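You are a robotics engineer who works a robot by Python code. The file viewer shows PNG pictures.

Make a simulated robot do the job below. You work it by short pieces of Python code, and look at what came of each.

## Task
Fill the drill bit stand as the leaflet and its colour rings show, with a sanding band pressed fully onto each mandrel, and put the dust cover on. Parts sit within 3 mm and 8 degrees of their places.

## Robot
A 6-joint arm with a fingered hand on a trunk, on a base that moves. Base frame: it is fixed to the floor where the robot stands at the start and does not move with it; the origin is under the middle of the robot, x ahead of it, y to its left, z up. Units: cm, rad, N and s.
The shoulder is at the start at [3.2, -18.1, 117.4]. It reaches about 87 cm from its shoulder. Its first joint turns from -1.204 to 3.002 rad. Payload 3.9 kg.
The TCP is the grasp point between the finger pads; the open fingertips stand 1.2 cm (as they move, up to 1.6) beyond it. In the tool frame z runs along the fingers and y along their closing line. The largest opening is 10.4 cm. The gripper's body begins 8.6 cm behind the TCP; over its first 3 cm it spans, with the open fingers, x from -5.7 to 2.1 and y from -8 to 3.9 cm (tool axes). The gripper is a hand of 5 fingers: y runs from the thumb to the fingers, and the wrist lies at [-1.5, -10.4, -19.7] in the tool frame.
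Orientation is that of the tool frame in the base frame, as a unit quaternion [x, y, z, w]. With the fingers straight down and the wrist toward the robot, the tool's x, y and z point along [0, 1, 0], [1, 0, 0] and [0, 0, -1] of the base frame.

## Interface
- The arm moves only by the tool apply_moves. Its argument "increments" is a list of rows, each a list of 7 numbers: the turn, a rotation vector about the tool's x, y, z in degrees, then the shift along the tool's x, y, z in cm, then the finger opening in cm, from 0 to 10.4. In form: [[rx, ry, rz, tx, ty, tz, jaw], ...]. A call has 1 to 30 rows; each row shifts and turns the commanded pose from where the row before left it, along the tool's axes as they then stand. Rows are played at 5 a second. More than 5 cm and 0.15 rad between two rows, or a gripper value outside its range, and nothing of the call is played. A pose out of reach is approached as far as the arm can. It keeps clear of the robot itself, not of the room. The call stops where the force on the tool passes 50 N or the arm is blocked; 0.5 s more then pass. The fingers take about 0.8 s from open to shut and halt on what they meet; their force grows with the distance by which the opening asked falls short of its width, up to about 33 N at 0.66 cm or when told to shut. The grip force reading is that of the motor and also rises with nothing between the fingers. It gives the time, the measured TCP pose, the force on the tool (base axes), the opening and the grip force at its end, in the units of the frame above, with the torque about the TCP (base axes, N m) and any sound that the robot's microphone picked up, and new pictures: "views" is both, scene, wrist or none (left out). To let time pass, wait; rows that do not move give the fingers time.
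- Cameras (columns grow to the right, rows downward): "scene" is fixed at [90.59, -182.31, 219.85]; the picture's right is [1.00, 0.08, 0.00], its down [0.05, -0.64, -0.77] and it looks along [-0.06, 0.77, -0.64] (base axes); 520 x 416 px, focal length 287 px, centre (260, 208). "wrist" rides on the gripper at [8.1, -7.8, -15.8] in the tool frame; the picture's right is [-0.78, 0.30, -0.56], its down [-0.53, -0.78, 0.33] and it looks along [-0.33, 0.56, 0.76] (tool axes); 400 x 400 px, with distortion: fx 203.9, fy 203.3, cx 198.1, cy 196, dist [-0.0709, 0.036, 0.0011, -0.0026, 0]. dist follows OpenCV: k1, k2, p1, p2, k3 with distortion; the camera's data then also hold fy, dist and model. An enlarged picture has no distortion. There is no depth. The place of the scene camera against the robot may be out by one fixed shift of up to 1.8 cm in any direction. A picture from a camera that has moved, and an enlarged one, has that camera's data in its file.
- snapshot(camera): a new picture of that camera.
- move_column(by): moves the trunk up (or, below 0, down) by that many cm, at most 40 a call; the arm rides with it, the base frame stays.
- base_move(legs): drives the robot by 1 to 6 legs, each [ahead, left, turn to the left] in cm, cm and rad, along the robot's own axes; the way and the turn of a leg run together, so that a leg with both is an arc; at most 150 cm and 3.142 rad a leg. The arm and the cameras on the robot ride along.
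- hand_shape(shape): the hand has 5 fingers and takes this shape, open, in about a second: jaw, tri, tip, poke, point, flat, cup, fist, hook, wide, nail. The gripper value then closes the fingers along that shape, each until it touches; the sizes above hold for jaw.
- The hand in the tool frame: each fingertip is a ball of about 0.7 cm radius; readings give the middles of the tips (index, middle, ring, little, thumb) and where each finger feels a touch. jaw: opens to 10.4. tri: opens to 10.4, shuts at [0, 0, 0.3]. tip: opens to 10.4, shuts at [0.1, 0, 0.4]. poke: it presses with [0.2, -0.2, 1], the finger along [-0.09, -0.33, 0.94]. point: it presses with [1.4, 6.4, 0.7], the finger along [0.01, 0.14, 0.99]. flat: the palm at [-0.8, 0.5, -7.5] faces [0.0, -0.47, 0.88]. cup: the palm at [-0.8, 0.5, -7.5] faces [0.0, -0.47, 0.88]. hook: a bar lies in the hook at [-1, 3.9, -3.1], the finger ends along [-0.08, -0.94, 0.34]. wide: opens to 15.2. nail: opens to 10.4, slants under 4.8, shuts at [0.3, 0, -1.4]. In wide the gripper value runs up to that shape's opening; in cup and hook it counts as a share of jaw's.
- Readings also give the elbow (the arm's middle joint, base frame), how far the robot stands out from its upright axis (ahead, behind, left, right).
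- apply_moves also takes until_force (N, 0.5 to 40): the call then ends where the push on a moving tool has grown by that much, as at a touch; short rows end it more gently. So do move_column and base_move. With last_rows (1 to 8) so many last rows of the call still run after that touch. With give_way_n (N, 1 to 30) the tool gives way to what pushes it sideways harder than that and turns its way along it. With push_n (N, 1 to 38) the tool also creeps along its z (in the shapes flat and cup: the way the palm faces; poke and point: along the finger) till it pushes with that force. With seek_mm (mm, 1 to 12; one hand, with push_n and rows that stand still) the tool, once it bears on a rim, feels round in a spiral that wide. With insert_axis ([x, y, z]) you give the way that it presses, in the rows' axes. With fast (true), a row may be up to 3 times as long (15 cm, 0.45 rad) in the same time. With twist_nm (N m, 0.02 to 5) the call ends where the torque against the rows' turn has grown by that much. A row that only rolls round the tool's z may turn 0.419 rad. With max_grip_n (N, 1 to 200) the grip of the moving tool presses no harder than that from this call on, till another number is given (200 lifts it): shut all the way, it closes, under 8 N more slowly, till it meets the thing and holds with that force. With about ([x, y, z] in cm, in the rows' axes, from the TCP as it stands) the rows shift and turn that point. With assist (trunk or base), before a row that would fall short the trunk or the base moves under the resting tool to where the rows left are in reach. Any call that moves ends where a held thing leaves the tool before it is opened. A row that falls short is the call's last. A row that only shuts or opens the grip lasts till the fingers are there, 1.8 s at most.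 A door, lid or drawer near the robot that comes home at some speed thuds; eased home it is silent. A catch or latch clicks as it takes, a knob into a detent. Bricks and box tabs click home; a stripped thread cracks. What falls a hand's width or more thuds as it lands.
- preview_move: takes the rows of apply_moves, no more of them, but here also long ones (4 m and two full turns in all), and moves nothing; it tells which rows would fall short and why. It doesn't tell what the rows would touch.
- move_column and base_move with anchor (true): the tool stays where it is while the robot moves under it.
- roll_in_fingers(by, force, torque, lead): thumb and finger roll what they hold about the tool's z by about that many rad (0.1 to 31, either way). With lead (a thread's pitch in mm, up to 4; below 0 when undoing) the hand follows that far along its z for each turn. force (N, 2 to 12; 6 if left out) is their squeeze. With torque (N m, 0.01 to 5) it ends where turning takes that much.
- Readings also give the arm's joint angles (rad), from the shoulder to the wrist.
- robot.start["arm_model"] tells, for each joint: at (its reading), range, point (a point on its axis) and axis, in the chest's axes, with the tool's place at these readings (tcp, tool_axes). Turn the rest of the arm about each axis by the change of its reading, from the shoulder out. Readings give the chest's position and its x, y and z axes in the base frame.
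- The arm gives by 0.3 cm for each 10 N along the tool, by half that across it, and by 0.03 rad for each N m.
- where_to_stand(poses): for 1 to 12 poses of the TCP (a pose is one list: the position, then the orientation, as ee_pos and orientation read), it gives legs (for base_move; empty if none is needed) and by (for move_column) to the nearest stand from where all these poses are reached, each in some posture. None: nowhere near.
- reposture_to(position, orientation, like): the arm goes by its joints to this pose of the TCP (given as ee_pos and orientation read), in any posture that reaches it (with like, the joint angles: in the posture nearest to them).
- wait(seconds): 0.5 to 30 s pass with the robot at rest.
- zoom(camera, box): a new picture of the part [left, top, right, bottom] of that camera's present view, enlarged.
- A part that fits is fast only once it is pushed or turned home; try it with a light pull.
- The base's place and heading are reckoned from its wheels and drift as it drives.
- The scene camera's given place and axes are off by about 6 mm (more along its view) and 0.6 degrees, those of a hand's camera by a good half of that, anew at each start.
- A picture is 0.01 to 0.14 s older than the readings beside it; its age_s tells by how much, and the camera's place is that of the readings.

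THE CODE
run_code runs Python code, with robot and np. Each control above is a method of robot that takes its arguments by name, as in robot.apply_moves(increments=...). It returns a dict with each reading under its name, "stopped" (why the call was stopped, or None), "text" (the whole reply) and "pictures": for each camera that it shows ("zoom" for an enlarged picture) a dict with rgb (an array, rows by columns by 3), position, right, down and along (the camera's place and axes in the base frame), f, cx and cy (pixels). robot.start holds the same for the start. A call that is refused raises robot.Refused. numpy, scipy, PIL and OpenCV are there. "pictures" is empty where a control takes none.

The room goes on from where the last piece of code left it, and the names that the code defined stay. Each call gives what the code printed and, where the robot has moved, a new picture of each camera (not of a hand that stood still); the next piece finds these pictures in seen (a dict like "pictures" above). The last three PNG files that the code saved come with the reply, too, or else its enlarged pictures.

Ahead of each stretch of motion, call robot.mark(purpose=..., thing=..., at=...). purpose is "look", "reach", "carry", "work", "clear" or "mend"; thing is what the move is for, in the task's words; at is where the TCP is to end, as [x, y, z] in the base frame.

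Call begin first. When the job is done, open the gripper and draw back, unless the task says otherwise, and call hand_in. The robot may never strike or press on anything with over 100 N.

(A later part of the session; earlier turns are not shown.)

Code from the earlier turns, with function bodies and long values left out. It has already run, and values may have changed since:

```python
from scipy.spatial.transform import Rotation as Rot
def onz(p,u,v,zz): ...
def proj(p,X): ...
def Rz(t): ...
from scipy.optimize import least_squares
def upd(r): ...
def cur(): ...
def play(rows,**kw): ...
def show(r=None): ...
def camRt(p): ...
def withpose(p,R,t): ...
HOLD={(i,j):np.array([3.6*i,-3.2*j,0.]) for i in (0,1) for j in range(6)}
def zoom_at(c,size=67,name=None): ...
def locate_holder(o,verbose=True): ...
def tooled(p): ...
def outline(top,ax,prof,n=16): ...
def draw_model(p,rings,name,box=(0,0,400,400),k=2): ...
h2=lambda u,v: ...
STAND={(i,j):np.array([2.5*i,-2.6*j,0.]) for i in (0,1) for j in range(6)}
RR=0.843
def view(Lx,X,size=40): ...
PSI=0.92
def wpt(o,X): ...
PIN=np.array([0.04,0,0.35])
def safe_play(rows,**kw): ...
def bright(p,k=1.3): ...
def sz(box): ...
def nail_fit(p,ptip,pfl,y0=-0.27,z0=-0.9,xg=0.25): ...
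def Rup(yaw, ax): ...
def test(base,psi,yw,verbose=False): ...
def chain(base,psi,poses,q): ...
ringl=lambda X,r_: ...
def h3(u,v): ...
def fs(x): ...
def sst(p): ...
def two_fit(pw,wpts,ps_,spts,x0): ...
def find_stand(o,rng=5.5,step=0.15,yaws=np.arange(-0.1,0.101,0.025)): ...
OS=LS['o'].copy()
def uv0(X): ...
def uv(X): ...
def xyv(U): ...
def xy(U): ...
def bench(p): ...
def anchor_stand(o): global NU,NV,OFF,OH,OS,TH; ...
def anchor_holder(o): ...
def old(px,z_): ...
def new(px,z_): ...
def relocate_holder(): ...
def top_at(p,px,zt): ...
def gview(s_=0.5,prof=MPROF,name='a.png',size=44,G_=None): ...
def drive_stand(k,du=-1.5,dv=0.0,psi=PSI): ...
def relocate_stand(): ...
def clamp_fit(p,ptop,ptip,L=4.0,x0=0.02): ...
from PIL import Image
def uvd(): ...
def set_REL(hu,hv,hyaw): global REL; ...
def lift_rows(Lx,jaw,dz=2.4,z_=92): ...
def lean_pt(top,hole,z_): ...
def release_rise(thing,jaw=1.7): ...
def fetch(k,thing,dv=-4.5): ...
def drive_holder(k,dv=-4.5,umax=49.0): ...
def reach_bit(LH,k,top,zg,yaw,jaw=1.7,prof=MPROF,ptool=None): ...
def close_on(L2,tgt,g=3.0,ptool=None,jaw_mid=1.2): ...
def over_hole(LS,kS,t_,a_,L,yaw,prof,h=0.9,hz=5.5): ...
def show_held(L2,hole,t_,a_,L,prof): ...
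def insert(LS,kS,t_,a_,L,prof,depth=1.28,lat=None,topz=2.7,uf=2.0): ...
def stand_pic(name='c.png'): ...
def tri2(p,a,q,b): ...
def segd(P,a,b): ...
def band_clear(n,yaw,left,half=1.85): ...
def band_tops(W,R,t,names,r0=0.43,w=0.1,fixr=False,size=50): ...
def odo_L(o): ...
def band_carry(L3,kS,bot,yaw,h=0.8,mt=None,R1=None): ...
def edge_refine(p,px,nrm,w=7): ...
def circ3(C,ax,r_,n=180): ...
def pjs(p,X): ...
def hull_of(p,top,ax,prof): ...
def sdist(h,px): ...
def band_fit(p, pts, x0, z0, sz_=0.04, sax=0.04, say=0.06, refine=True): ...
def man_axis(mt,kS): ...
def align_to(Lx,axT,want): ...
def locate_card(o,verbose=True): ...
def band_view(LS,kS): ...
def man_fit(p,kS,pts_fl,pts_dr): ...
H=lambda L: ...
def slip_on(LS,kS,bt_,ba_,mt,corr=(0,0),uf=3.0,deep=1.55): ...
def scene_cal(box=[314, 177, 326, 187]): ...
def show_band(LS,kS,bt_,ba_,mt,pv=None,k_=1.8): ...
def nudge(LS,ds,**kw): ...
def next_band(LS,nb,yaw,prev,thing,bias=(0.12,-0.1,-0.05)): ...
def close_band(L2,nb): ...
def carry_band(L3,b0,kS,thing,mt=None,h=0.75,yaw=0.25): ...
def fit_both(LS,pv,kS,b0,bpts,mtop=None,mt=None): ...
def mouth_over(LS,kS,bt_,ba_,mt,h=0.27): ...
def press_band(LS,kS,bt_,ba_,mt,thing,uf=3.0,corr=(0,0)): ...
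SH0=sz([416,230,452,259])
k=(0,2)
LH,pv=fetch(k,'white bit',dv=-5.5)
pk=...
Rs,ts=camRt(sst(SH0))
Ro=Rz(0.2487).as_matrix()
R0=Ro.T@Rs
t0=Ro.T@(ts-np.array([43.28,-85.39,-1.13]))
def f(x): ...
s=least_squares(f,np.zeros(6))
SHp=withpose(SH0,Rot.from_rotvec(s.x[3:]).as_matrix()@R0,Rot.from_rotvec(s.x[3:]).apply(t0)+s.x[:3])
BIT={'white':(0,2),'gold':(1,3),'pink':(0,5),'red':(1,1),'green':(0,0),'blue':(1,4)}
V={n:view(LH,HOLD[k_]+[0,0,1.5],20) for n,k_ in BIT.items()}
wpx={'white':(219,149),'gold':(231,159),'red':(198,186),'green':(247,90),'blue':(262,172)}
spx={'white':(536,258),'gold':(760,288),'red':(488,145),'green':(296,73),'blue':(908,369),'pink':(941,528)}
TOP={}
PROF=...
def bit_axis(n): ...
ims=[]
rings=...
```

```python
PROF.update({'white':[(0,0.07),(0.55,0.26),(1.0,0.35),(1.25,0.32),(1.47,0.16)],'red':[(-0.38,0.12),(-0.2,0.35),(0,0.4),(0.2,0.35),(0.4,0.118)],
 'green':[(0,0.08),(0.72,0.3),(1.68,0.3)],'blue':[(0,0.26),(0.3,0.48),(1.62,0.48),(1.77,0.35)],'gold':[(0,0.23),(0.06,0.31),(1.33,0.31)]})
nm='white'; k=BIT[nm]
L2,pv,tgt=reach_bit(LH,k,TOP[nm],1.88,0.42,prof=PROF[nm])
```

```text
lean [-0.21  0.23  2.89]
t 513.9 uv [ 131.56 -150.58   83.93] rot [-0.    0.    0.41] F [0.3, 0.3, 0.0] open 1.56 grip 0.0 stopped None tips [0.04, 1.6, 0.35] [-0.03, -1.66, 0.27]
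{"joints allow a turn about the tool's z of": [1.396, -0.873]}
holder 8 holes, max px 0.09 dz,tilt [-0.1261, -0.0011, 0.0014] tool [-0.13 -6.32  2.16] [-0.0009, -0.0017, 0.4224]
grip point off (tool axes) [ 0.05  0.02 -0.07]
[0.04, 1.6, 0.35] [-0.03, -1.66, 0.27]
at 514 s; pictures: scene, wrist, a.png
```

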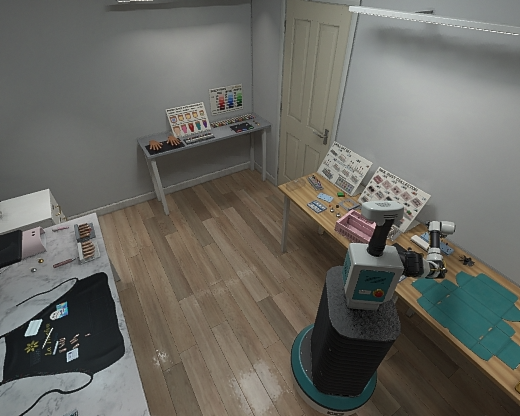

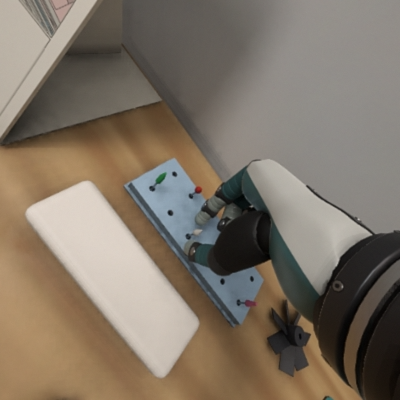

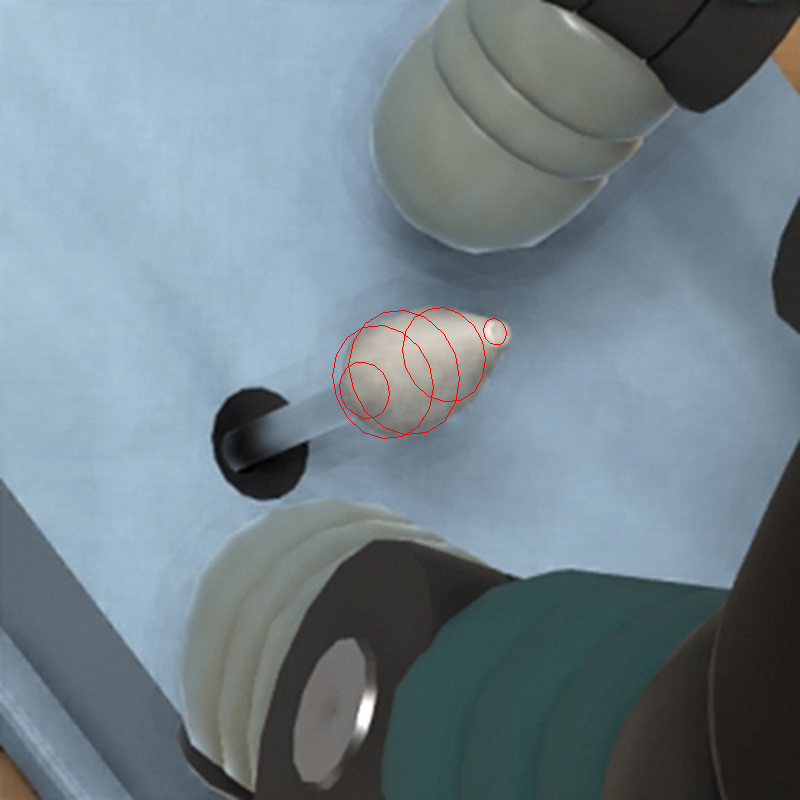

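```python
def close_on(L2,k,tgt,g=2.7):
    d=L2['Rt'].T@(tgt-L2['tt'])-PIN+[0,0.02,0]
    r=play([[0,0,0,*map(float,d),1.15],[0,0,0,0,0,0,1.15],[0,0,0,0,0,0,0.0],[0,0,0,0,0,0,0.0]],max_grip_n=g); show(r)
    L3=locate_holder(L2['o']); tc=r['touch']; G=0.5*(np.array(tc[0])+np.array(tc[4]))
    print('hole in tool',L3['Rt'].T@(HOLD[k]-L3['tt']),'grip',G,'at height',(L3['tt']+L3['Rt']@G)[2])
    return L3,G
def held_view(name='a.png',size=44):
    p=tooled(zoom_at((194,232),size)); draw_model(bright(p,1.3),[],name); return p
L3,G=close_on(L2,k,tgt); G0=held_view()
```

```text
t 515.5 uv [ 131.62 -150.56   83.95] rot [-0.    0.    0.41] F [-0.3, 0.1, -0.2] open 0.21 grip 2.4 stopped None tips [0.19, 0.7, 0.36] [0.01, -1.1, 0.34]
{'mean force': [0.18, 0.12, 0.04], 'touch': [[0.17, 0.2, 0.51], None, None, None, [0.02, -0.51, 0.34]], "joints allow a turn about the tool's z of": [1.396, -0.873]}
holder 8 holes, max px 0.29 dz,tilt [-0.0091, -0.0002, -0.0008] tool [-0.07 -6.29  2.28] [-0.0007, -0.0007, 0.42]
hole in tool [-0.13  0.02  2.28] grip [ 0.1  -0.15  0.43] at height 1.8511373770579556
at 515 s; pictures: scene, wrist, a.png
```

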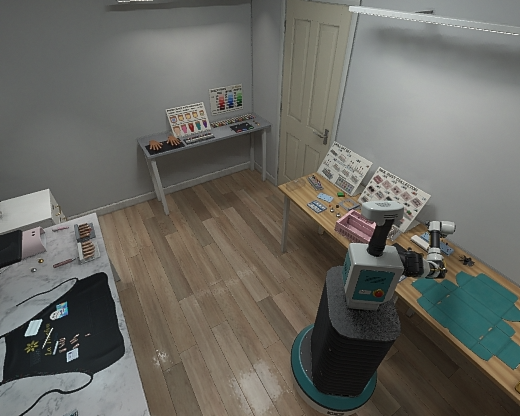

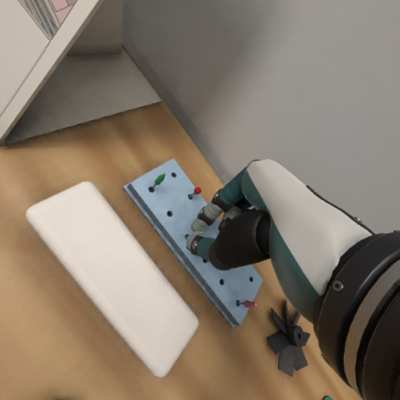

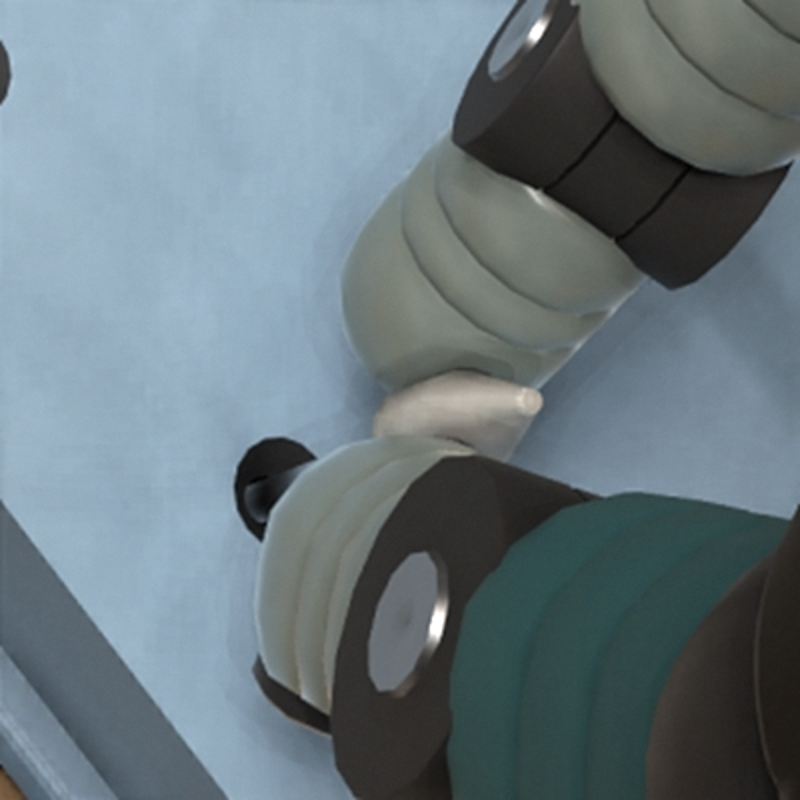

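```python
kS=(0,0)
robot.mark(purpose='carry',thing='white bit',at=[float(x) for x in wpt(OS,STAND[kS]+[0,0,2.3])])
r=safe_play(lift_rows(L3,0.0,dz=1.8)); G1=held_view()
```

```text
t 517.6 uv [ 128.19 -156.09   92.26] rot [0.   0.   0.36] F [-1.0, 0.6, 0.0] open 0.22 grip 2.9 stopped None tips [0.19, 0.7, 0.36] [0.01, -1.1, 0.34]
{'touch': [[-0.06, 0.16, 0.53], None, None, None, [0.06, -0.39, 0.25]], "joints allow a turn about the tool's z of": [1.92, -1.396]}
at 518 s; pictures: scene, wrist, a.png
```

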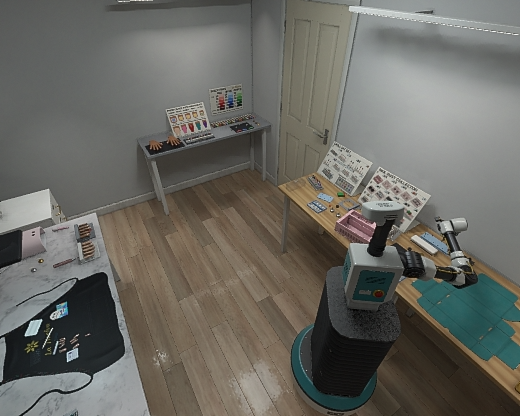

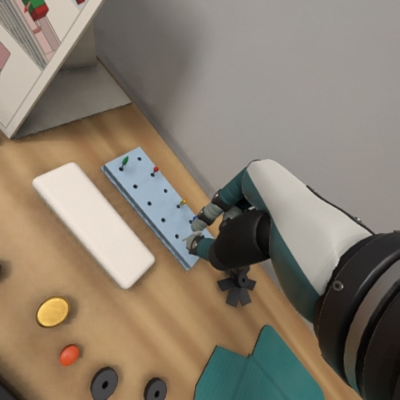

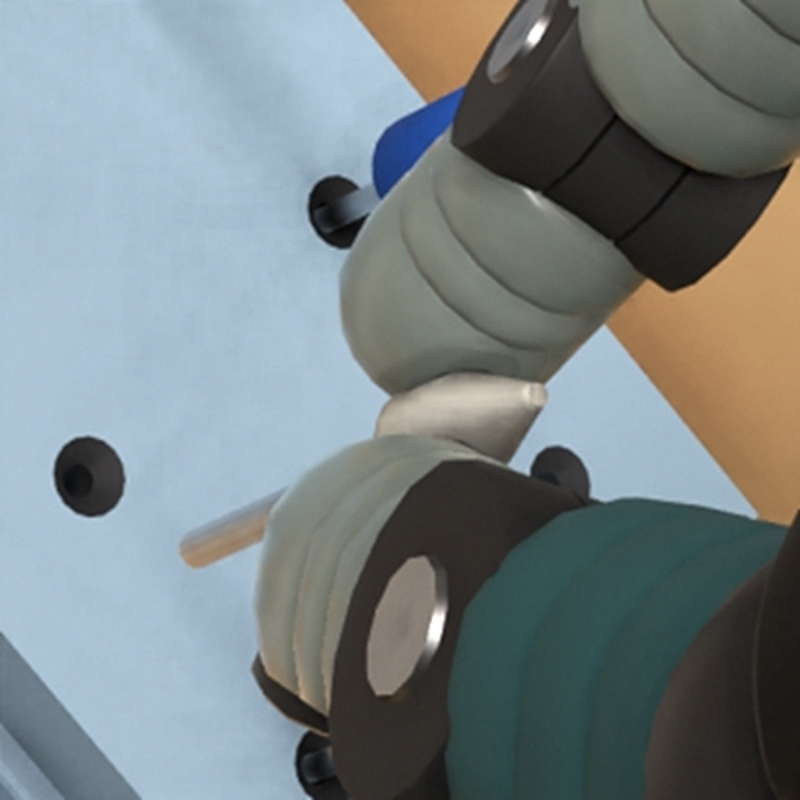

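```python
r=drive_stand(kS,du=-1.5,dv=0.0,psi=PSI-0.01)
LS=relocate_stand(); G2=held_view()
```

```text
t 523.4 uv [108.62 -53.54  92.19] rot [0.   0.   0.36] F [-0.2, 0.0, -0.2] open 0.02 grip 3.4 stopped None tips [0.08, 0.73, 0.54] [-0.11, -1.0, 0.28]
{'touch': [[-0.03, 0.22, 0.39], None, None, None, [-0.02, -0.44, 0.38]]}
base (array([ 31.28, -54.11]), np.float64(0.899))
stand 11 rings, max px 0.9 dz,tilt [0.073, -0.0008, -0.0011] tool [-2.56 -3.12  9.52] [0.002, 0.002, 0.6414]
score 0.56 stand moved in odometry by [ 1.74 -0.6 ] -0.014
base (array([ 29.6 , -54.66]), np.float64(0.913))
at 523 s; pictures: scene, wrist, a.png
```

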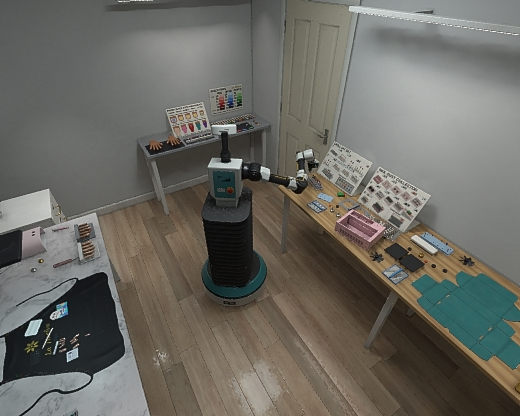

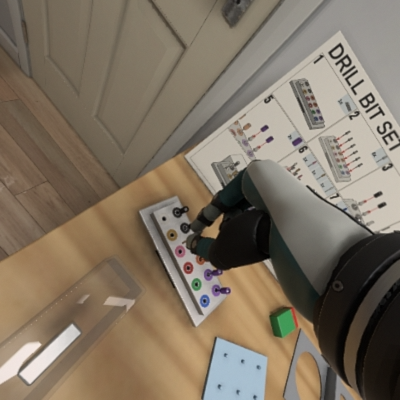

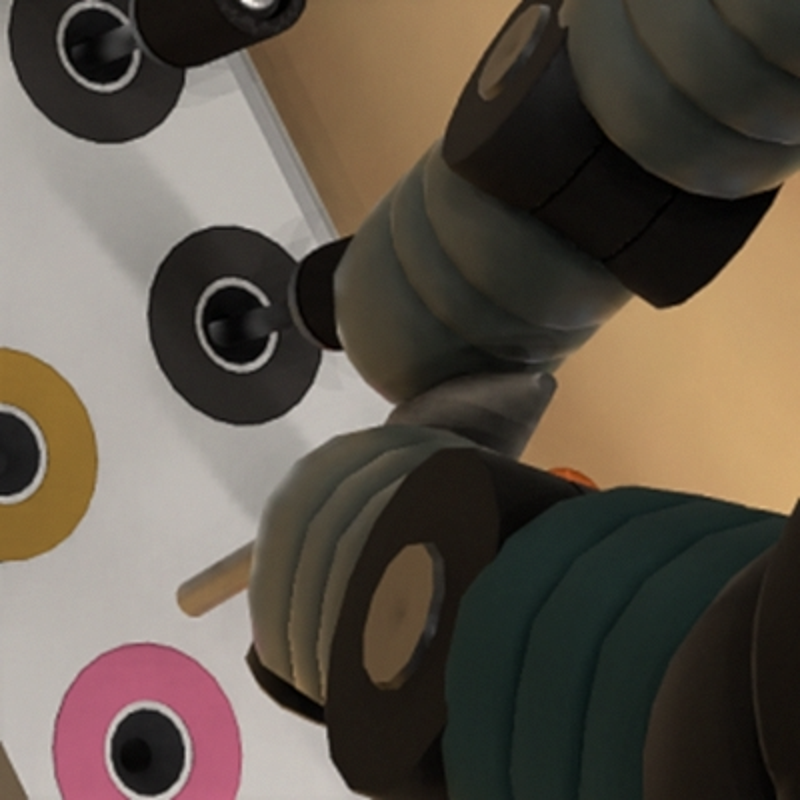

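```python
def bit_fit(p,ptop,ptip,L,mid,s0,ss=0.08):
    def mk(x): return x[:3],np.array([x[3],x[4],np.sqrt(1-x[3]**2-x[4]**2)])
    def f(x):
        t,a_=mk(x); s_=(np.array(mid)-t)@a_; g=t+a_*s_-mid
        return np.r_[(proj(p,t)-ptop)/0.8,(proj(p,t+a_*(L-0.03))-ptip)/0.8,g[0]/0.12,g[1]/0.05,x[4]/0.2,x[3]/0.15,(s_-s0)/ss]
    s=least_squares(f,[0,0,mid[2]-s0,0,0]); t,a_=mk(s.x); print('top',t,'axis',a_,'tip',t+a_*L,np.round(s.fun,1)); return t,a_
L=4.16; prof=PROF[nm]+[(L,0.118)]
t_,a_=bit_fit(G2,h2(545,381),h2(192,598),L,(-0.02,-0.12,0.38),1.03)
draw_model(bright(G2),outline(t_,a_,prof),'b.png')
```

```text
top [ 0.04 -0.   -0.68] axis [-0.09 -0.09  0.99] tip [-0.33 -0.37  3.44] [-0.   0.1 -0.   0.  -0.3  0.4 -0.4 -0.6  0.5]
at 523 s; pictures: b.png
```

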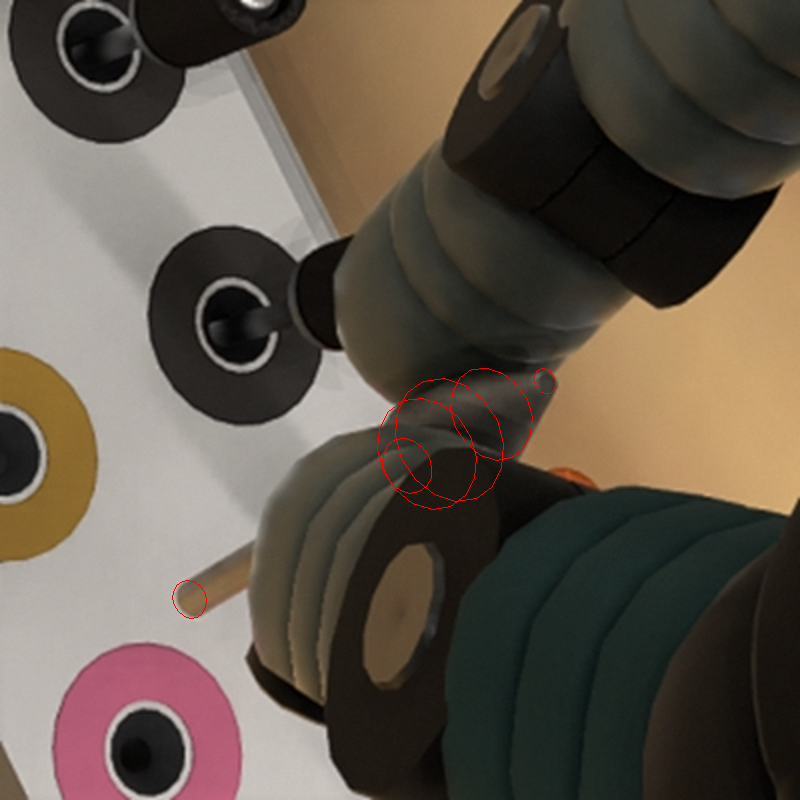

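```python
def show_held(L2,hole,t_,a_,L,prof):
    print('tip',L2['tt']+L2['Rt']@(t_+a_*L)-hole,'axis',L2['Rt']@a_)
    o_=outline(L2['tt']+L2['Rt']@t_,L2['Rt']@a_,prof)
    pv=view(L2,hole+[0,0,1.8],44); draw_model(bright(pv),o_,'a.png')
    s=sst(sz([313,177,325,187])); c=proj(s,hole+[0,0,1.5]).astype(int)
    draw_model(bright(s,1.2),o_+outline(hole,np.array([0,0,1.]),[(0,0.31),(0,RR)],n=32),'c.png',box=(c[0]-65,c[1]-65,c[0]+65,c[1]+65),k=6)
    global PVH,SVH; PVH,SVH=pv,(s,c)
LS=over_hole(LS,kS,t_,a_,L,0.7,prof,h=0.7)
```

```text
[[-2.0, -2.76, 5.82], [-0.99, -1.43, 5.03], [-0.26, -0.39, 3.44], [-0.03, -0.03, 1.74], [-0.0, 0.0, 0.7]]
t 524.7 uv [110.17 -50.48  86.66] rot [ 0.11 -0.06  0.45] F [0.3, -0.1, 0.4] open 0.02 grip 3.0 stopped None tips [0.08, 0.73, 0.54] [-0.11, -1.0, 0.28]
{'touch': [[-0.15, 0.17, 0.38], None, None, None, [0.0, -0.4, 0.37]], "joints allow a turn about the tool's z of": [1.745, -0.873]}
stand 9 rings, max px 0.07 dz,tilt [0.0396, 0.0005, -0.0026] tool [0.05 0.19 3.95] [0.1156, -0.0533, 0.7067]
tip [0.02 0.12 0.47] axis [ 0. -0. -1.]
at 525 s; pictures: scene, wrist, a.png, c.png
```

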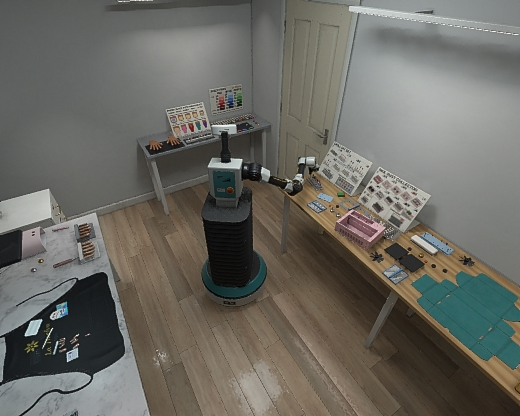

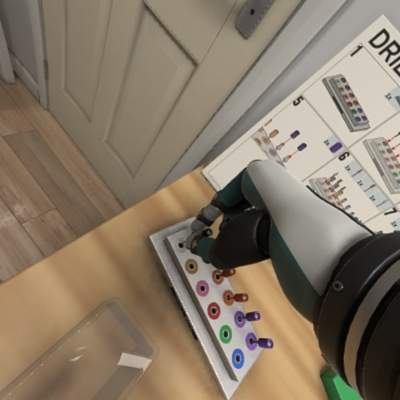

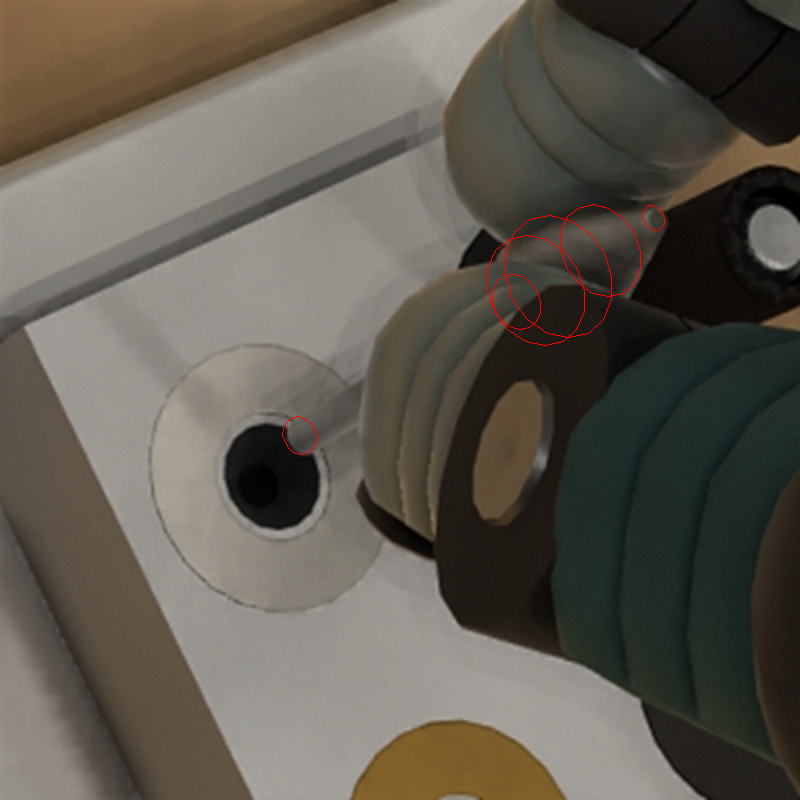

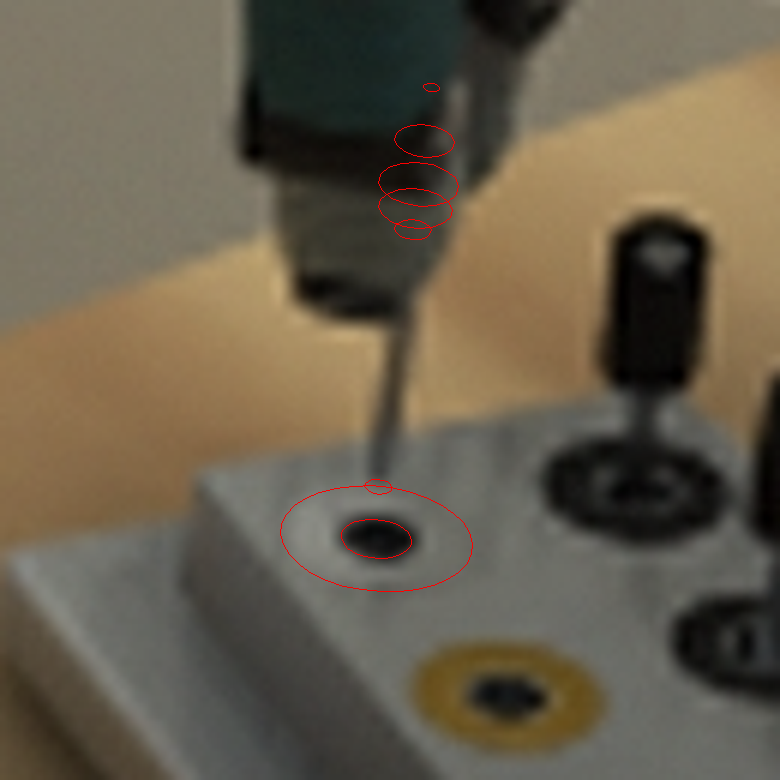

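```python
LS=insert(LS,kS,t_,a_,L,prof,depth=1.15,topz=L-1.3)
```

```text
t 526.1 uv [110.04 -50.67  85.39] rot [ 0.1  -0.07  0.44] F [0.9, -0.5, 0.3] open 0.02 grip 2.7 stopped None tips [0.08, 0.73, 0.54] [-0.11, -1.0, 0.28]
{'touch': [[-0.14, 0.26, 0.46], None, None, None, [0.08, -0.44, 0.41]], "joints allow a turn about the tool's z of": [1.745, -0.873]}
stand 9 rings, max px 0.19 dz,tilt [-0.0475, 0.0003, -0.002] tool [ 0.04 -0.09  2.58] [0.1163, -0.0533, 0.7064]
tip [ 0.   -0.15 -0.9 ]
at 526 s; pictures: scene, wrist, a.png
```

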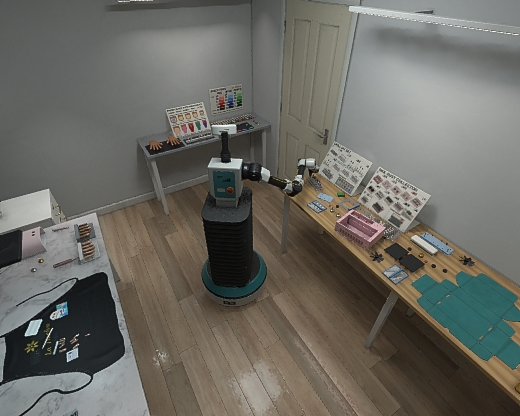

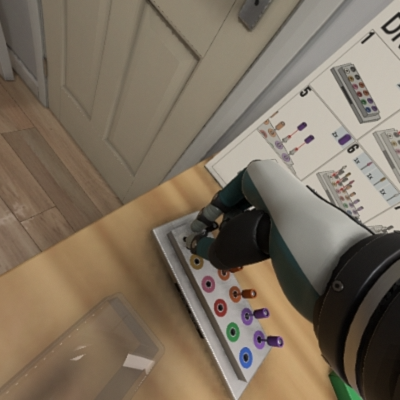

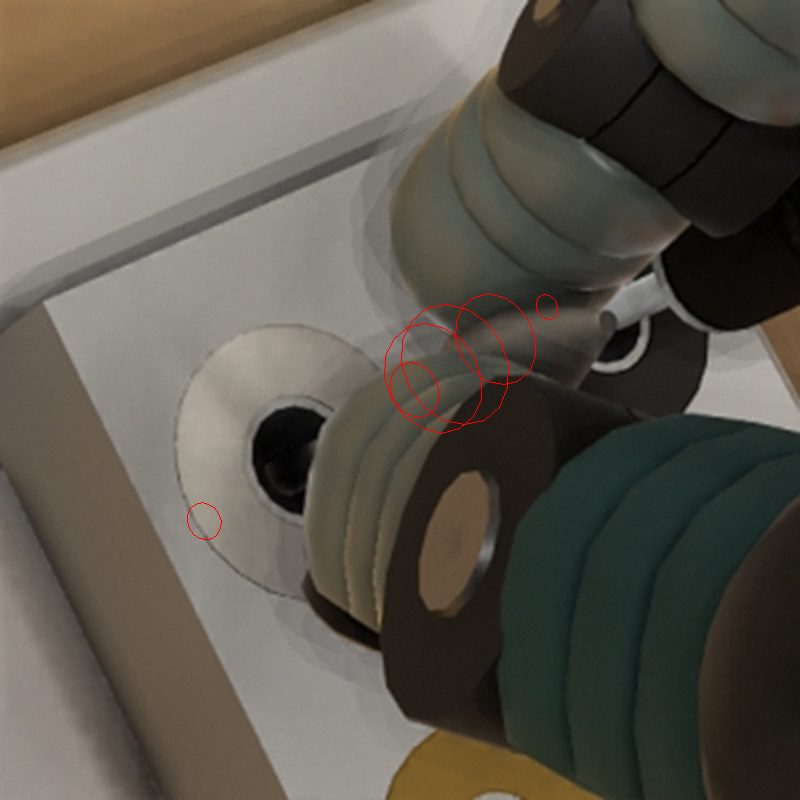

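```python
r=play([[0,0,0,*map(float,LS['Rt'].T@np.array([0,0.1,-0.3])),0.0]],until_force=2.0); show(r)
r=release_rise('white bit',jaw=1.5)
nm='gold'; k=BIT[nm]
LH,pv=fetch(k,'gold bit',dv=-5.5)
draw_model(bright(pv,1.2),outline(TOP[nm],bit_axis(nm),PROF[nm],n=24),'a.png'); stand_pic()
```

```text
t 526.7 uv [110.14 -50.65  85.01] rot [ 0.11 -0.06  0.45] F [0.4, 0.2, 0.6] open 0.02 grip 2.6 stopped None tips [0.08, 0.73, 0.54] [-0.11, -1.0, 0.28]
{'touch': [[-0.05, 0.22, 0.58], None, None, None, [-0.03, -0.47, 0.35]], "joints allow a turn about the tool's z of": [1.745, -0.873]}
t 529.2 uv [106.42 -53.17  95.03] rot [-0.   -0.    0.37] F [0.0, 0.1, -0.1] open 1.6 grip 0.0 stopped None tips [0.06, 1.53, 0.43] [0.03, -1.59, 0.43]
{"joints allow a turn about the tool's z of": [1.92, -1.396]}
t 537.5 uv [ 128.5  -163.64   95.12] rot [-0.   -0.    0.33] F [0.0, -0.7, 0.8] open 1.6 grip 0.1 stopped None tips [0.06, 1.53, 0.43] [0.03, -1.59, 0.43]
base (array([  51.55, -162.35]), np.float64(0.878))
holder 12 holes, max px 0.11 dz,tilt [-0.0256, -0.0005, 0.0011] tool [ -2.28 -17.58  13.43] [0.0013, -0.0006, 0.3542]
score 7.86 holder moved in odometry by [-0.63 -1.79] -0.011
base (array([  52.36, -161.43]), np.float64(0.889))
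at 537 s; pictures: scene, wrist, a.png, c.png
```

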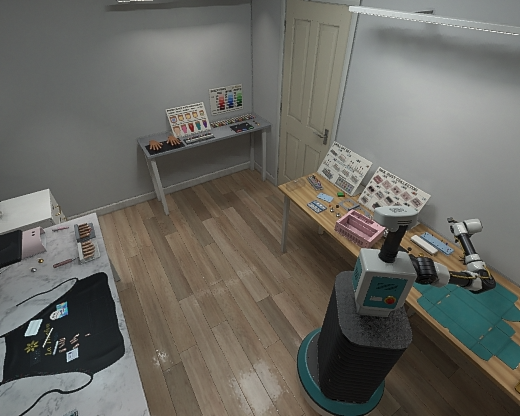

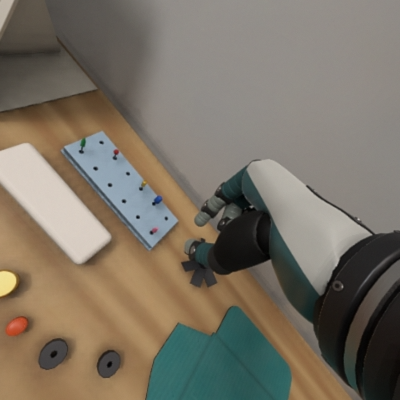

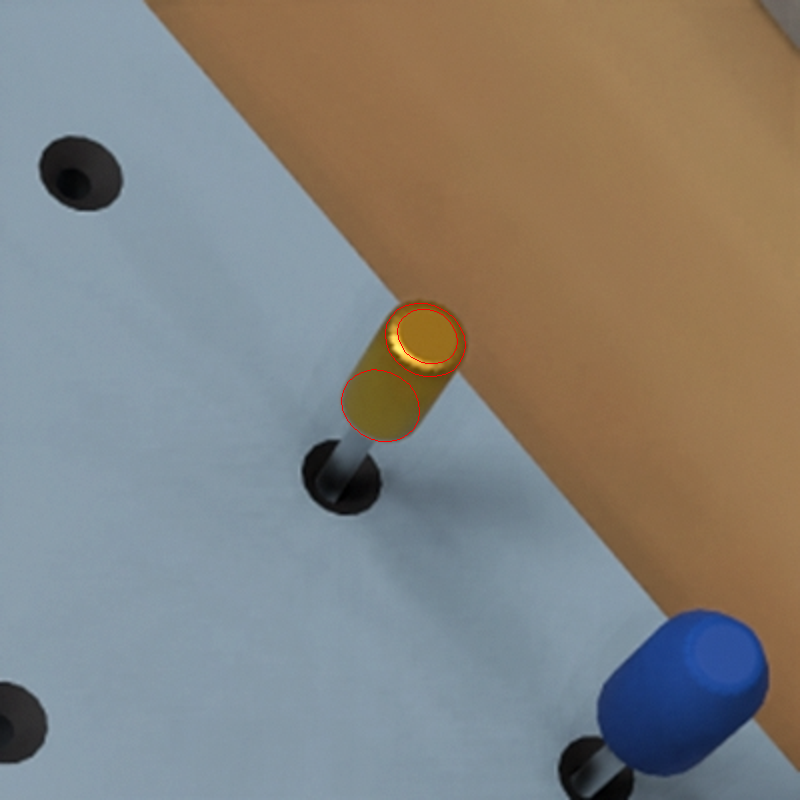

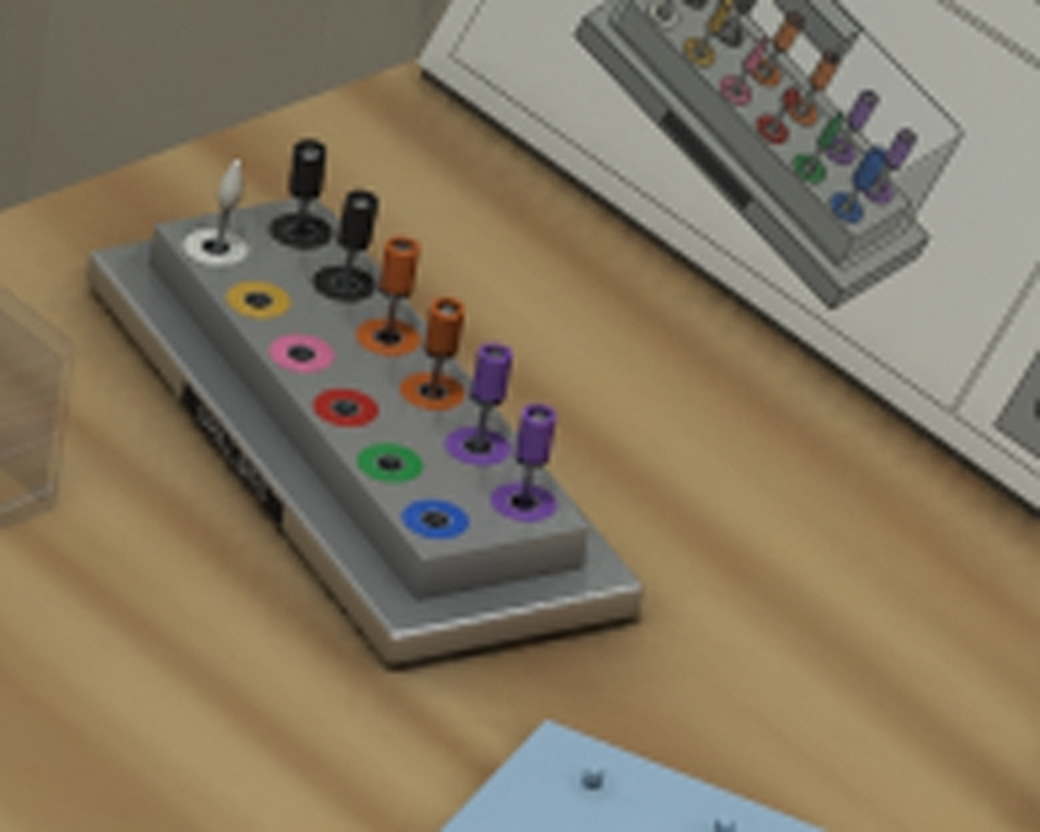

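```python
V['pink']=view(LH,HOLD[BIT['pink']]+[0,0,1.5],20); draw_model(bright(V['pink'],1.2),[],'b.png')
L2,pv,tgt=reach_bit(LH,k,TOP[nm],2.3,0.42,prof=PROF[nm])
```

```text
lean [-0.2   0.23  2.75]
t 539.7 uv [ 135.28 -153.79   84.28] rot [-0.01 -0.    0.41] F [0.3, -0.1, 0.1] open 1.66 grip 0.1 stopped None tips [0.06, 1.53, 0.43] [0.03, -1.59, 0.31]
{"joints allow a turn about the tool's z of": [1.047, -0.698]}
holder 11 holes, max px 0.43 dz,tilt [-0.0801, 0.0001, -0.0013] tool [ 3.53 -9.39  2.55] [0.0001, -0.0023, 0.4199]
grip point off (tool axes) [-0.01 -0.09 -0.1 ]
[0.06, 1.53, 0.43] [0.03, -1.59, 0.31]
at 540 s; pictures: scene, wrist, b.png, a.png
```

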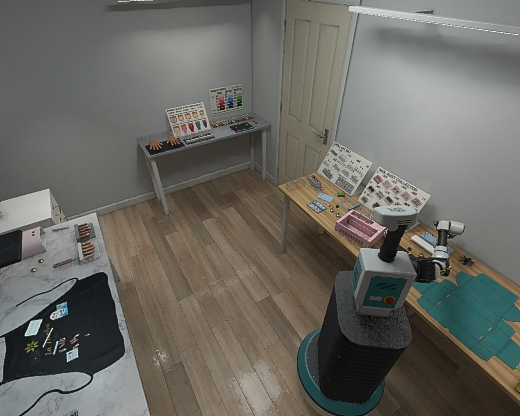

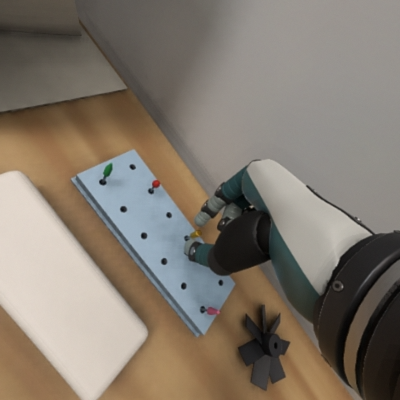

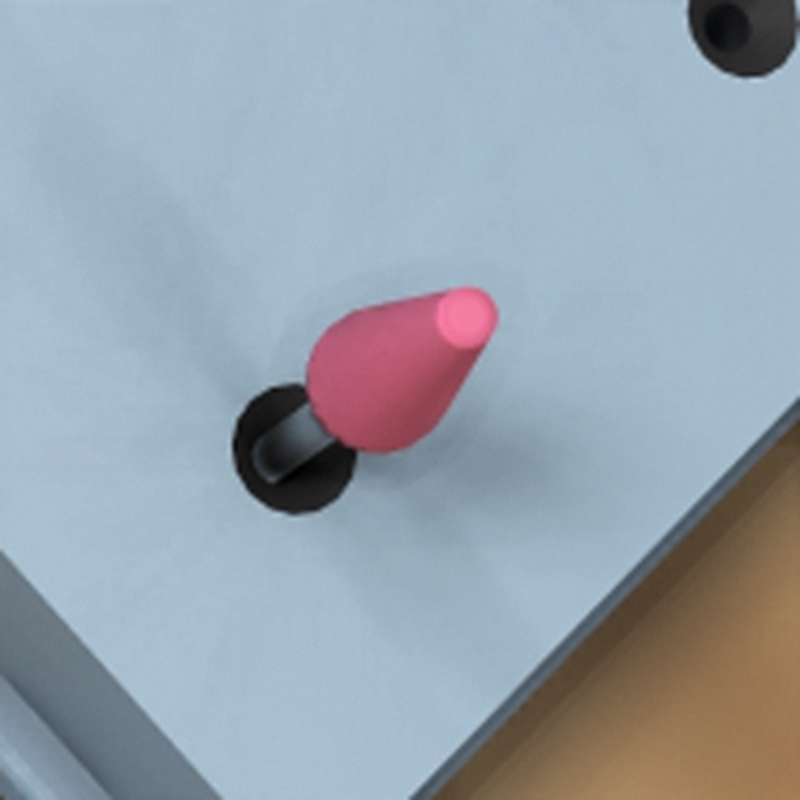

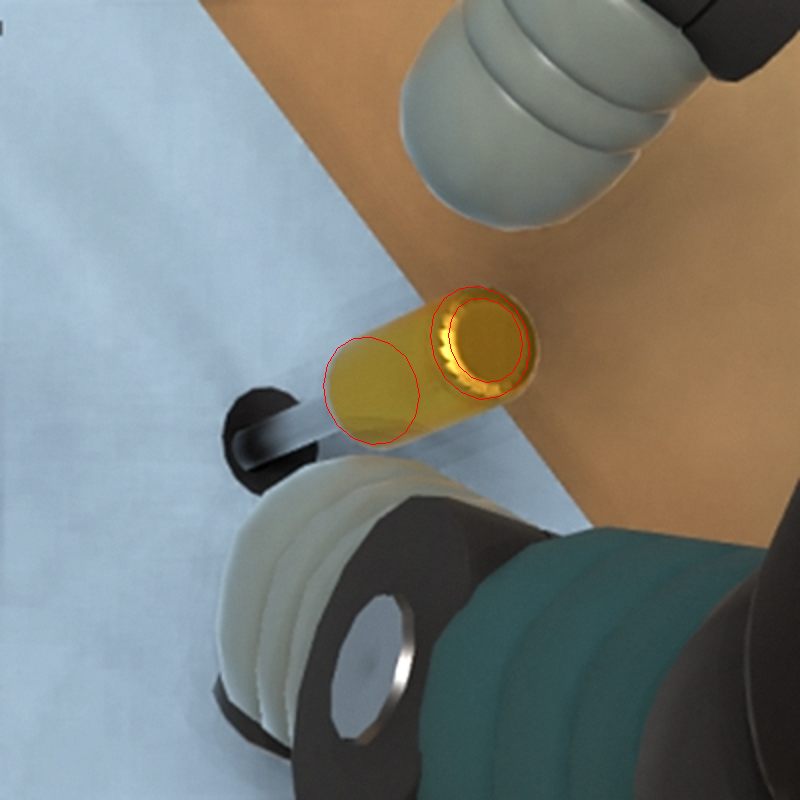

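```python
TOP['pink'],e=tri2(V['pink'],h2(467,317),SHp,h2(*spx['pink'])); print('pink',TOP['pink']-HOLD[BIT['pink']],e)
L3,G=close_on(L2,k,tgt); G0=held_view('b.png'); zg=(L3['tt']+L3['Rt']@G)[2]
kS=(0,1)
if abs(G[0]-0.05)<0.12:
    robot.mark(purpose='carry',thing='gold bit',at=[float(x) for x in wpt(OS,STAND[kS]+[0,0,2.6])])
    r=safe_play(lift_rows(L3,0.0,dz=1.8)); G1=held_view()
```

```text
pink [-0.18  0.23  2.85] 0.0008865215406461889
t 541.5 uv [ 135.37 -153.8    84.36] rot [-0.   -0.    0.41] F [-0.1, 0.6, -0.2] open 0.27 grip 2.7 stopped None tips [0.12, 0.92, 0.4] [-0.01, -0.88, 0.35]
{'mean force': [-0.12, -0.06, 0.07], 'touch': [[-0.05, 0.47, 0.39], None, None, None, [-0.13, -0.31, 0.21]], "joints allow a turn about the tool's z of": [1.222, -0.524]}
holder 12 holes, max px 0.14 dz,tilt [-0.0032, 0.0002, 0.0005] tool [ 3.42 -9.42  2.72] [0.0002, -0.0029, 0.4197]
hole in tool [-0.24  0.08  2.72] grip [-0.09  0.08  0.3 ] at height 2.421518277849726
at 542 s; pictures: scene, wrist, b.png
```

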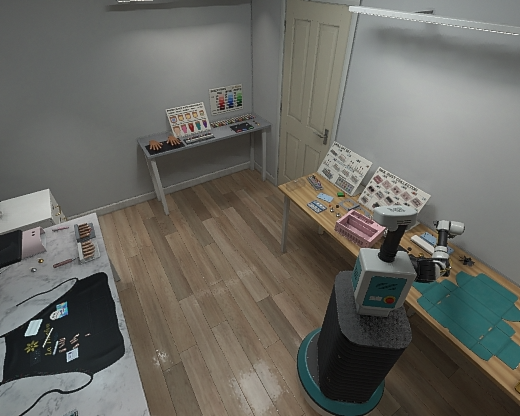

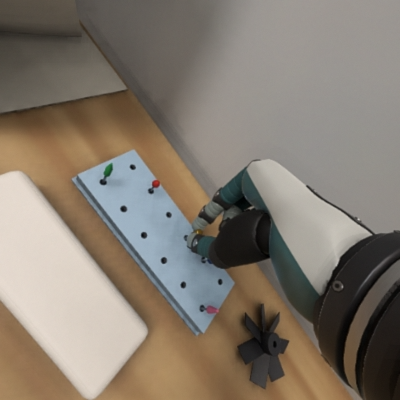

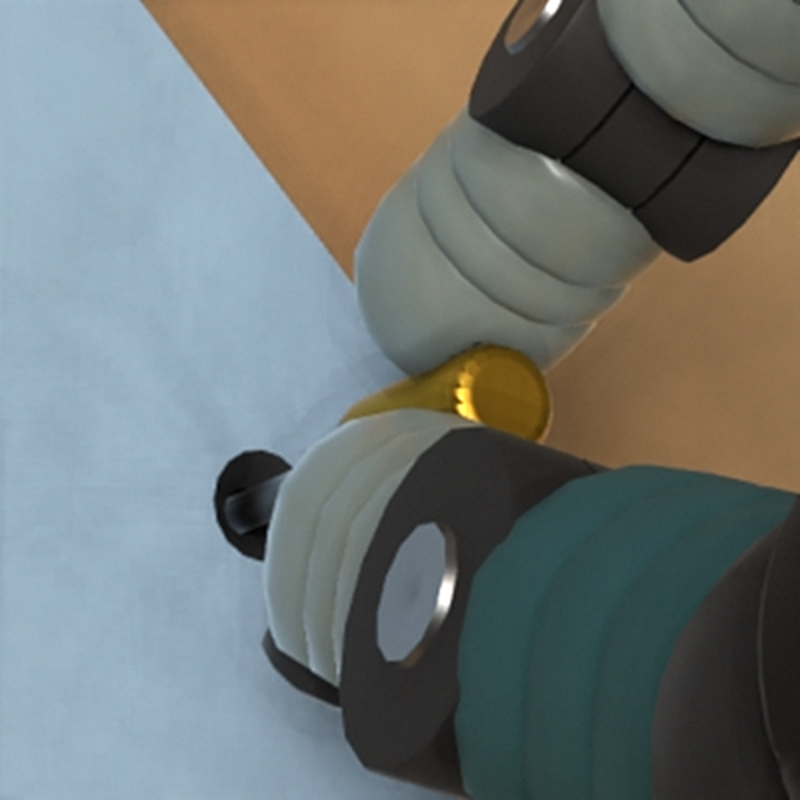

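```python
X=onz(G0,*h2(503,398),2.72-2.75); print('top in tool',X)
hole_t=L3['Rt'].T@(HOLD[k]+[0,0,-0.75]-L3['tt']); print('at the pinch',X+(hole_t-X)*(0.35-X[2])/(hole_t[2]-X[2]))
for i in range(3):
    r=upd(robot.snapshot(camera='wrist')) ; print(r.get('touch'),r.get('fingertips'))
```

```text
top in tool [-0.1   0.12 -0.03]
at the pinch [-0.12  0.12  0.35]
None None
None None
None None
at 542 s; pictures: none, as the robot has not moved
```

```python
p,R=cur(); robot.mark(purpose='mend',thing='gold bit',at=[float(x) for x in p+R.apply([-0.18,0.1,0.1])])
r=play([[0,0,0,0,0,0,1.15],[0,0,0,-0.18,0.1,0.1,1.15],[0,0,0,0,0,0,1.15]]); show(r)
L2=locate_holder(L3['o']); print('hole in tool',L2['Rt'].T@(HOLD[k]-L2['tt']))
G0=held_view()
```

```text
t 543.0 uv [ 135.54 -153.88   84.23] rot [-0.   -0.    0.41] F [-0.4, 0.8, 0.6] open 1.11 grip 0.0 stopped None tips [0.15, 1.25, 0.39] [-0.06, -1.27, 0.38]
{"joints allow a turn about the tool's z of": [1.047, -0.524]}
holder 11 holes, max px 0.17 dz,tilt [-0.0291, -0.0004, -0.0011] tool [ 3.59 -9.51  2.63] [0.0003, -0.0023, 0.4202]
hole in tool [-0.08 -0.04  2.63]
at 543 s; pictures: scene, wrist, a.png
```

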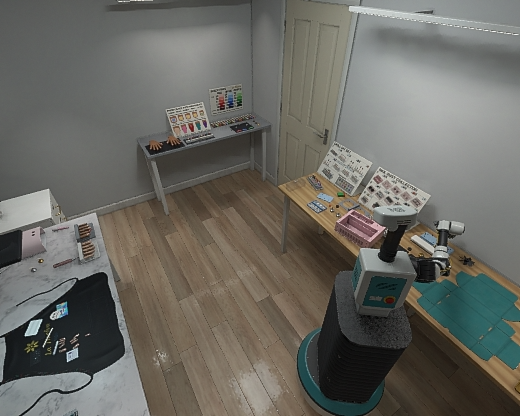

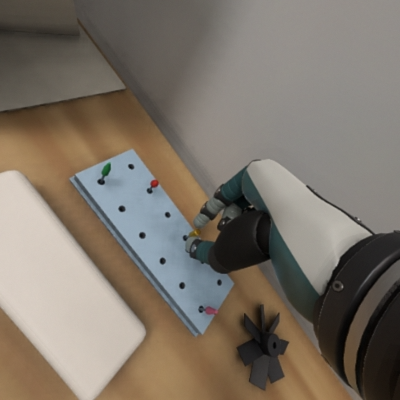

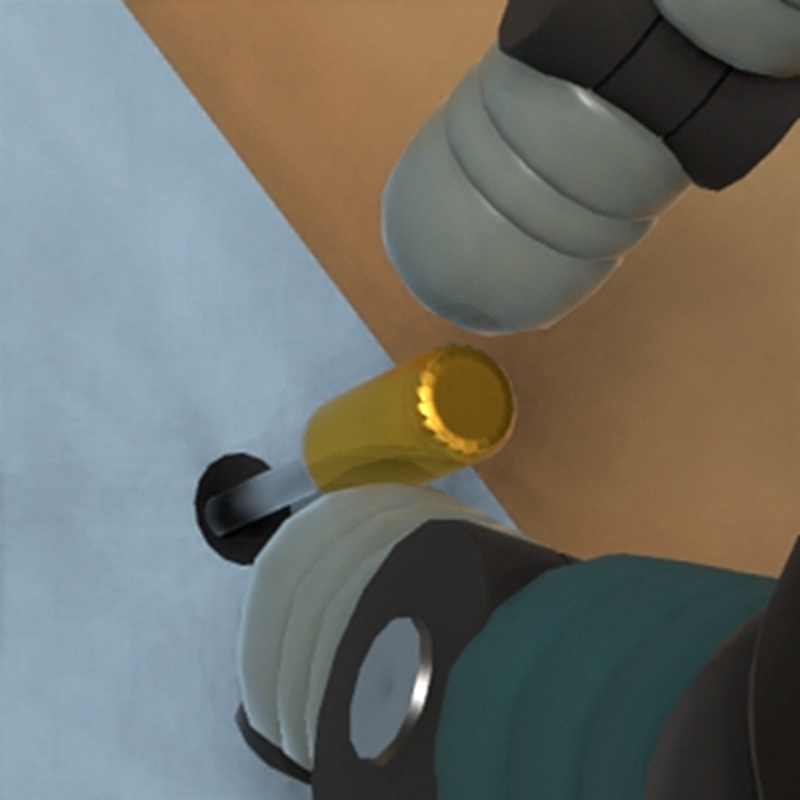

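```python
X=onz(G0,*h2(471,398),2.63-2.75); hole_t=L2['Rt'].T@(HOLD[k]+[0,0,-0.75]-L2['tt']); Xp=X+(hole_t-X)*(0.35-X[2])/(hole_t[2]-X[2]); print('at the pinch',Xp)
r=play([[0,0,0,0,0,0,0.0],[0,0,0,0,0,0,0.0]],max_grip_n=2.7); show(r)
L3=locate_holder(L2['o']); tc=r['touch']; G=0.5*(np.array(tc[0])+np.array(tc[4])); zg=(L3['tt']+L3['Rt']@G)[2]; print(G,zg); G0=held_view('b.png')
if abs(G[0]-0.05)<0.12:
    robot.mark(purpose='carry',thing='gold bit',at=[float(x) for x in wpt(OS,STAND[kS]+[0,0,2.6])])
    r=safe_play(lift_rows(L3,0.0,dz=1.8)); G1=held_view()
```

```text
at the pinch [ 0.1  -0.03  0.35]
t 544.2 uv [ 135.54 -153.9    84.25] rot [-0.  -0.   0.4] F [-0.4, -0.1, 0.7] open 0.14 grip 2.9 stopped None tips [0.17, 0.78, 0.39] [0.01, -1.0, 0.26]
{'mean force': [0.01, 0.1, 0.3], 'touch': [[0.21, 0.29, 0.37], None, None, None, [0.01, -0.29, 0.26]], "joints allow a turn about the tool's z of": [1.047, -0.524]}
holder 12 holes, max px 0.15 dz,tilt [-0.0326, -0.0005, -0.0011] tool [ 3.61 -9.52  2.65] [0.0001, -0.0027, 0.4198]
[0.11 0.   0.32] 2.3377063235968856
t 546.4 uv [ 129.28 -161.58   92.16] rot [ 0.01 -0.    0.35] F [-0.2, 0.9, 0.0] open 0.0 grip 2.6 stopped None tips [0.1, 0.8, 0.58] [0.04, -0.87, 0.4]
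{'touch': [[0.12, 0.3, 0.55], None, None, None, [0.01, -0.26, 0.43]], "joints allow a turn about the tool's z of": [1.92, -1.396]}
at 546 s; pictures: scene, wrist, b.png, a.png
```

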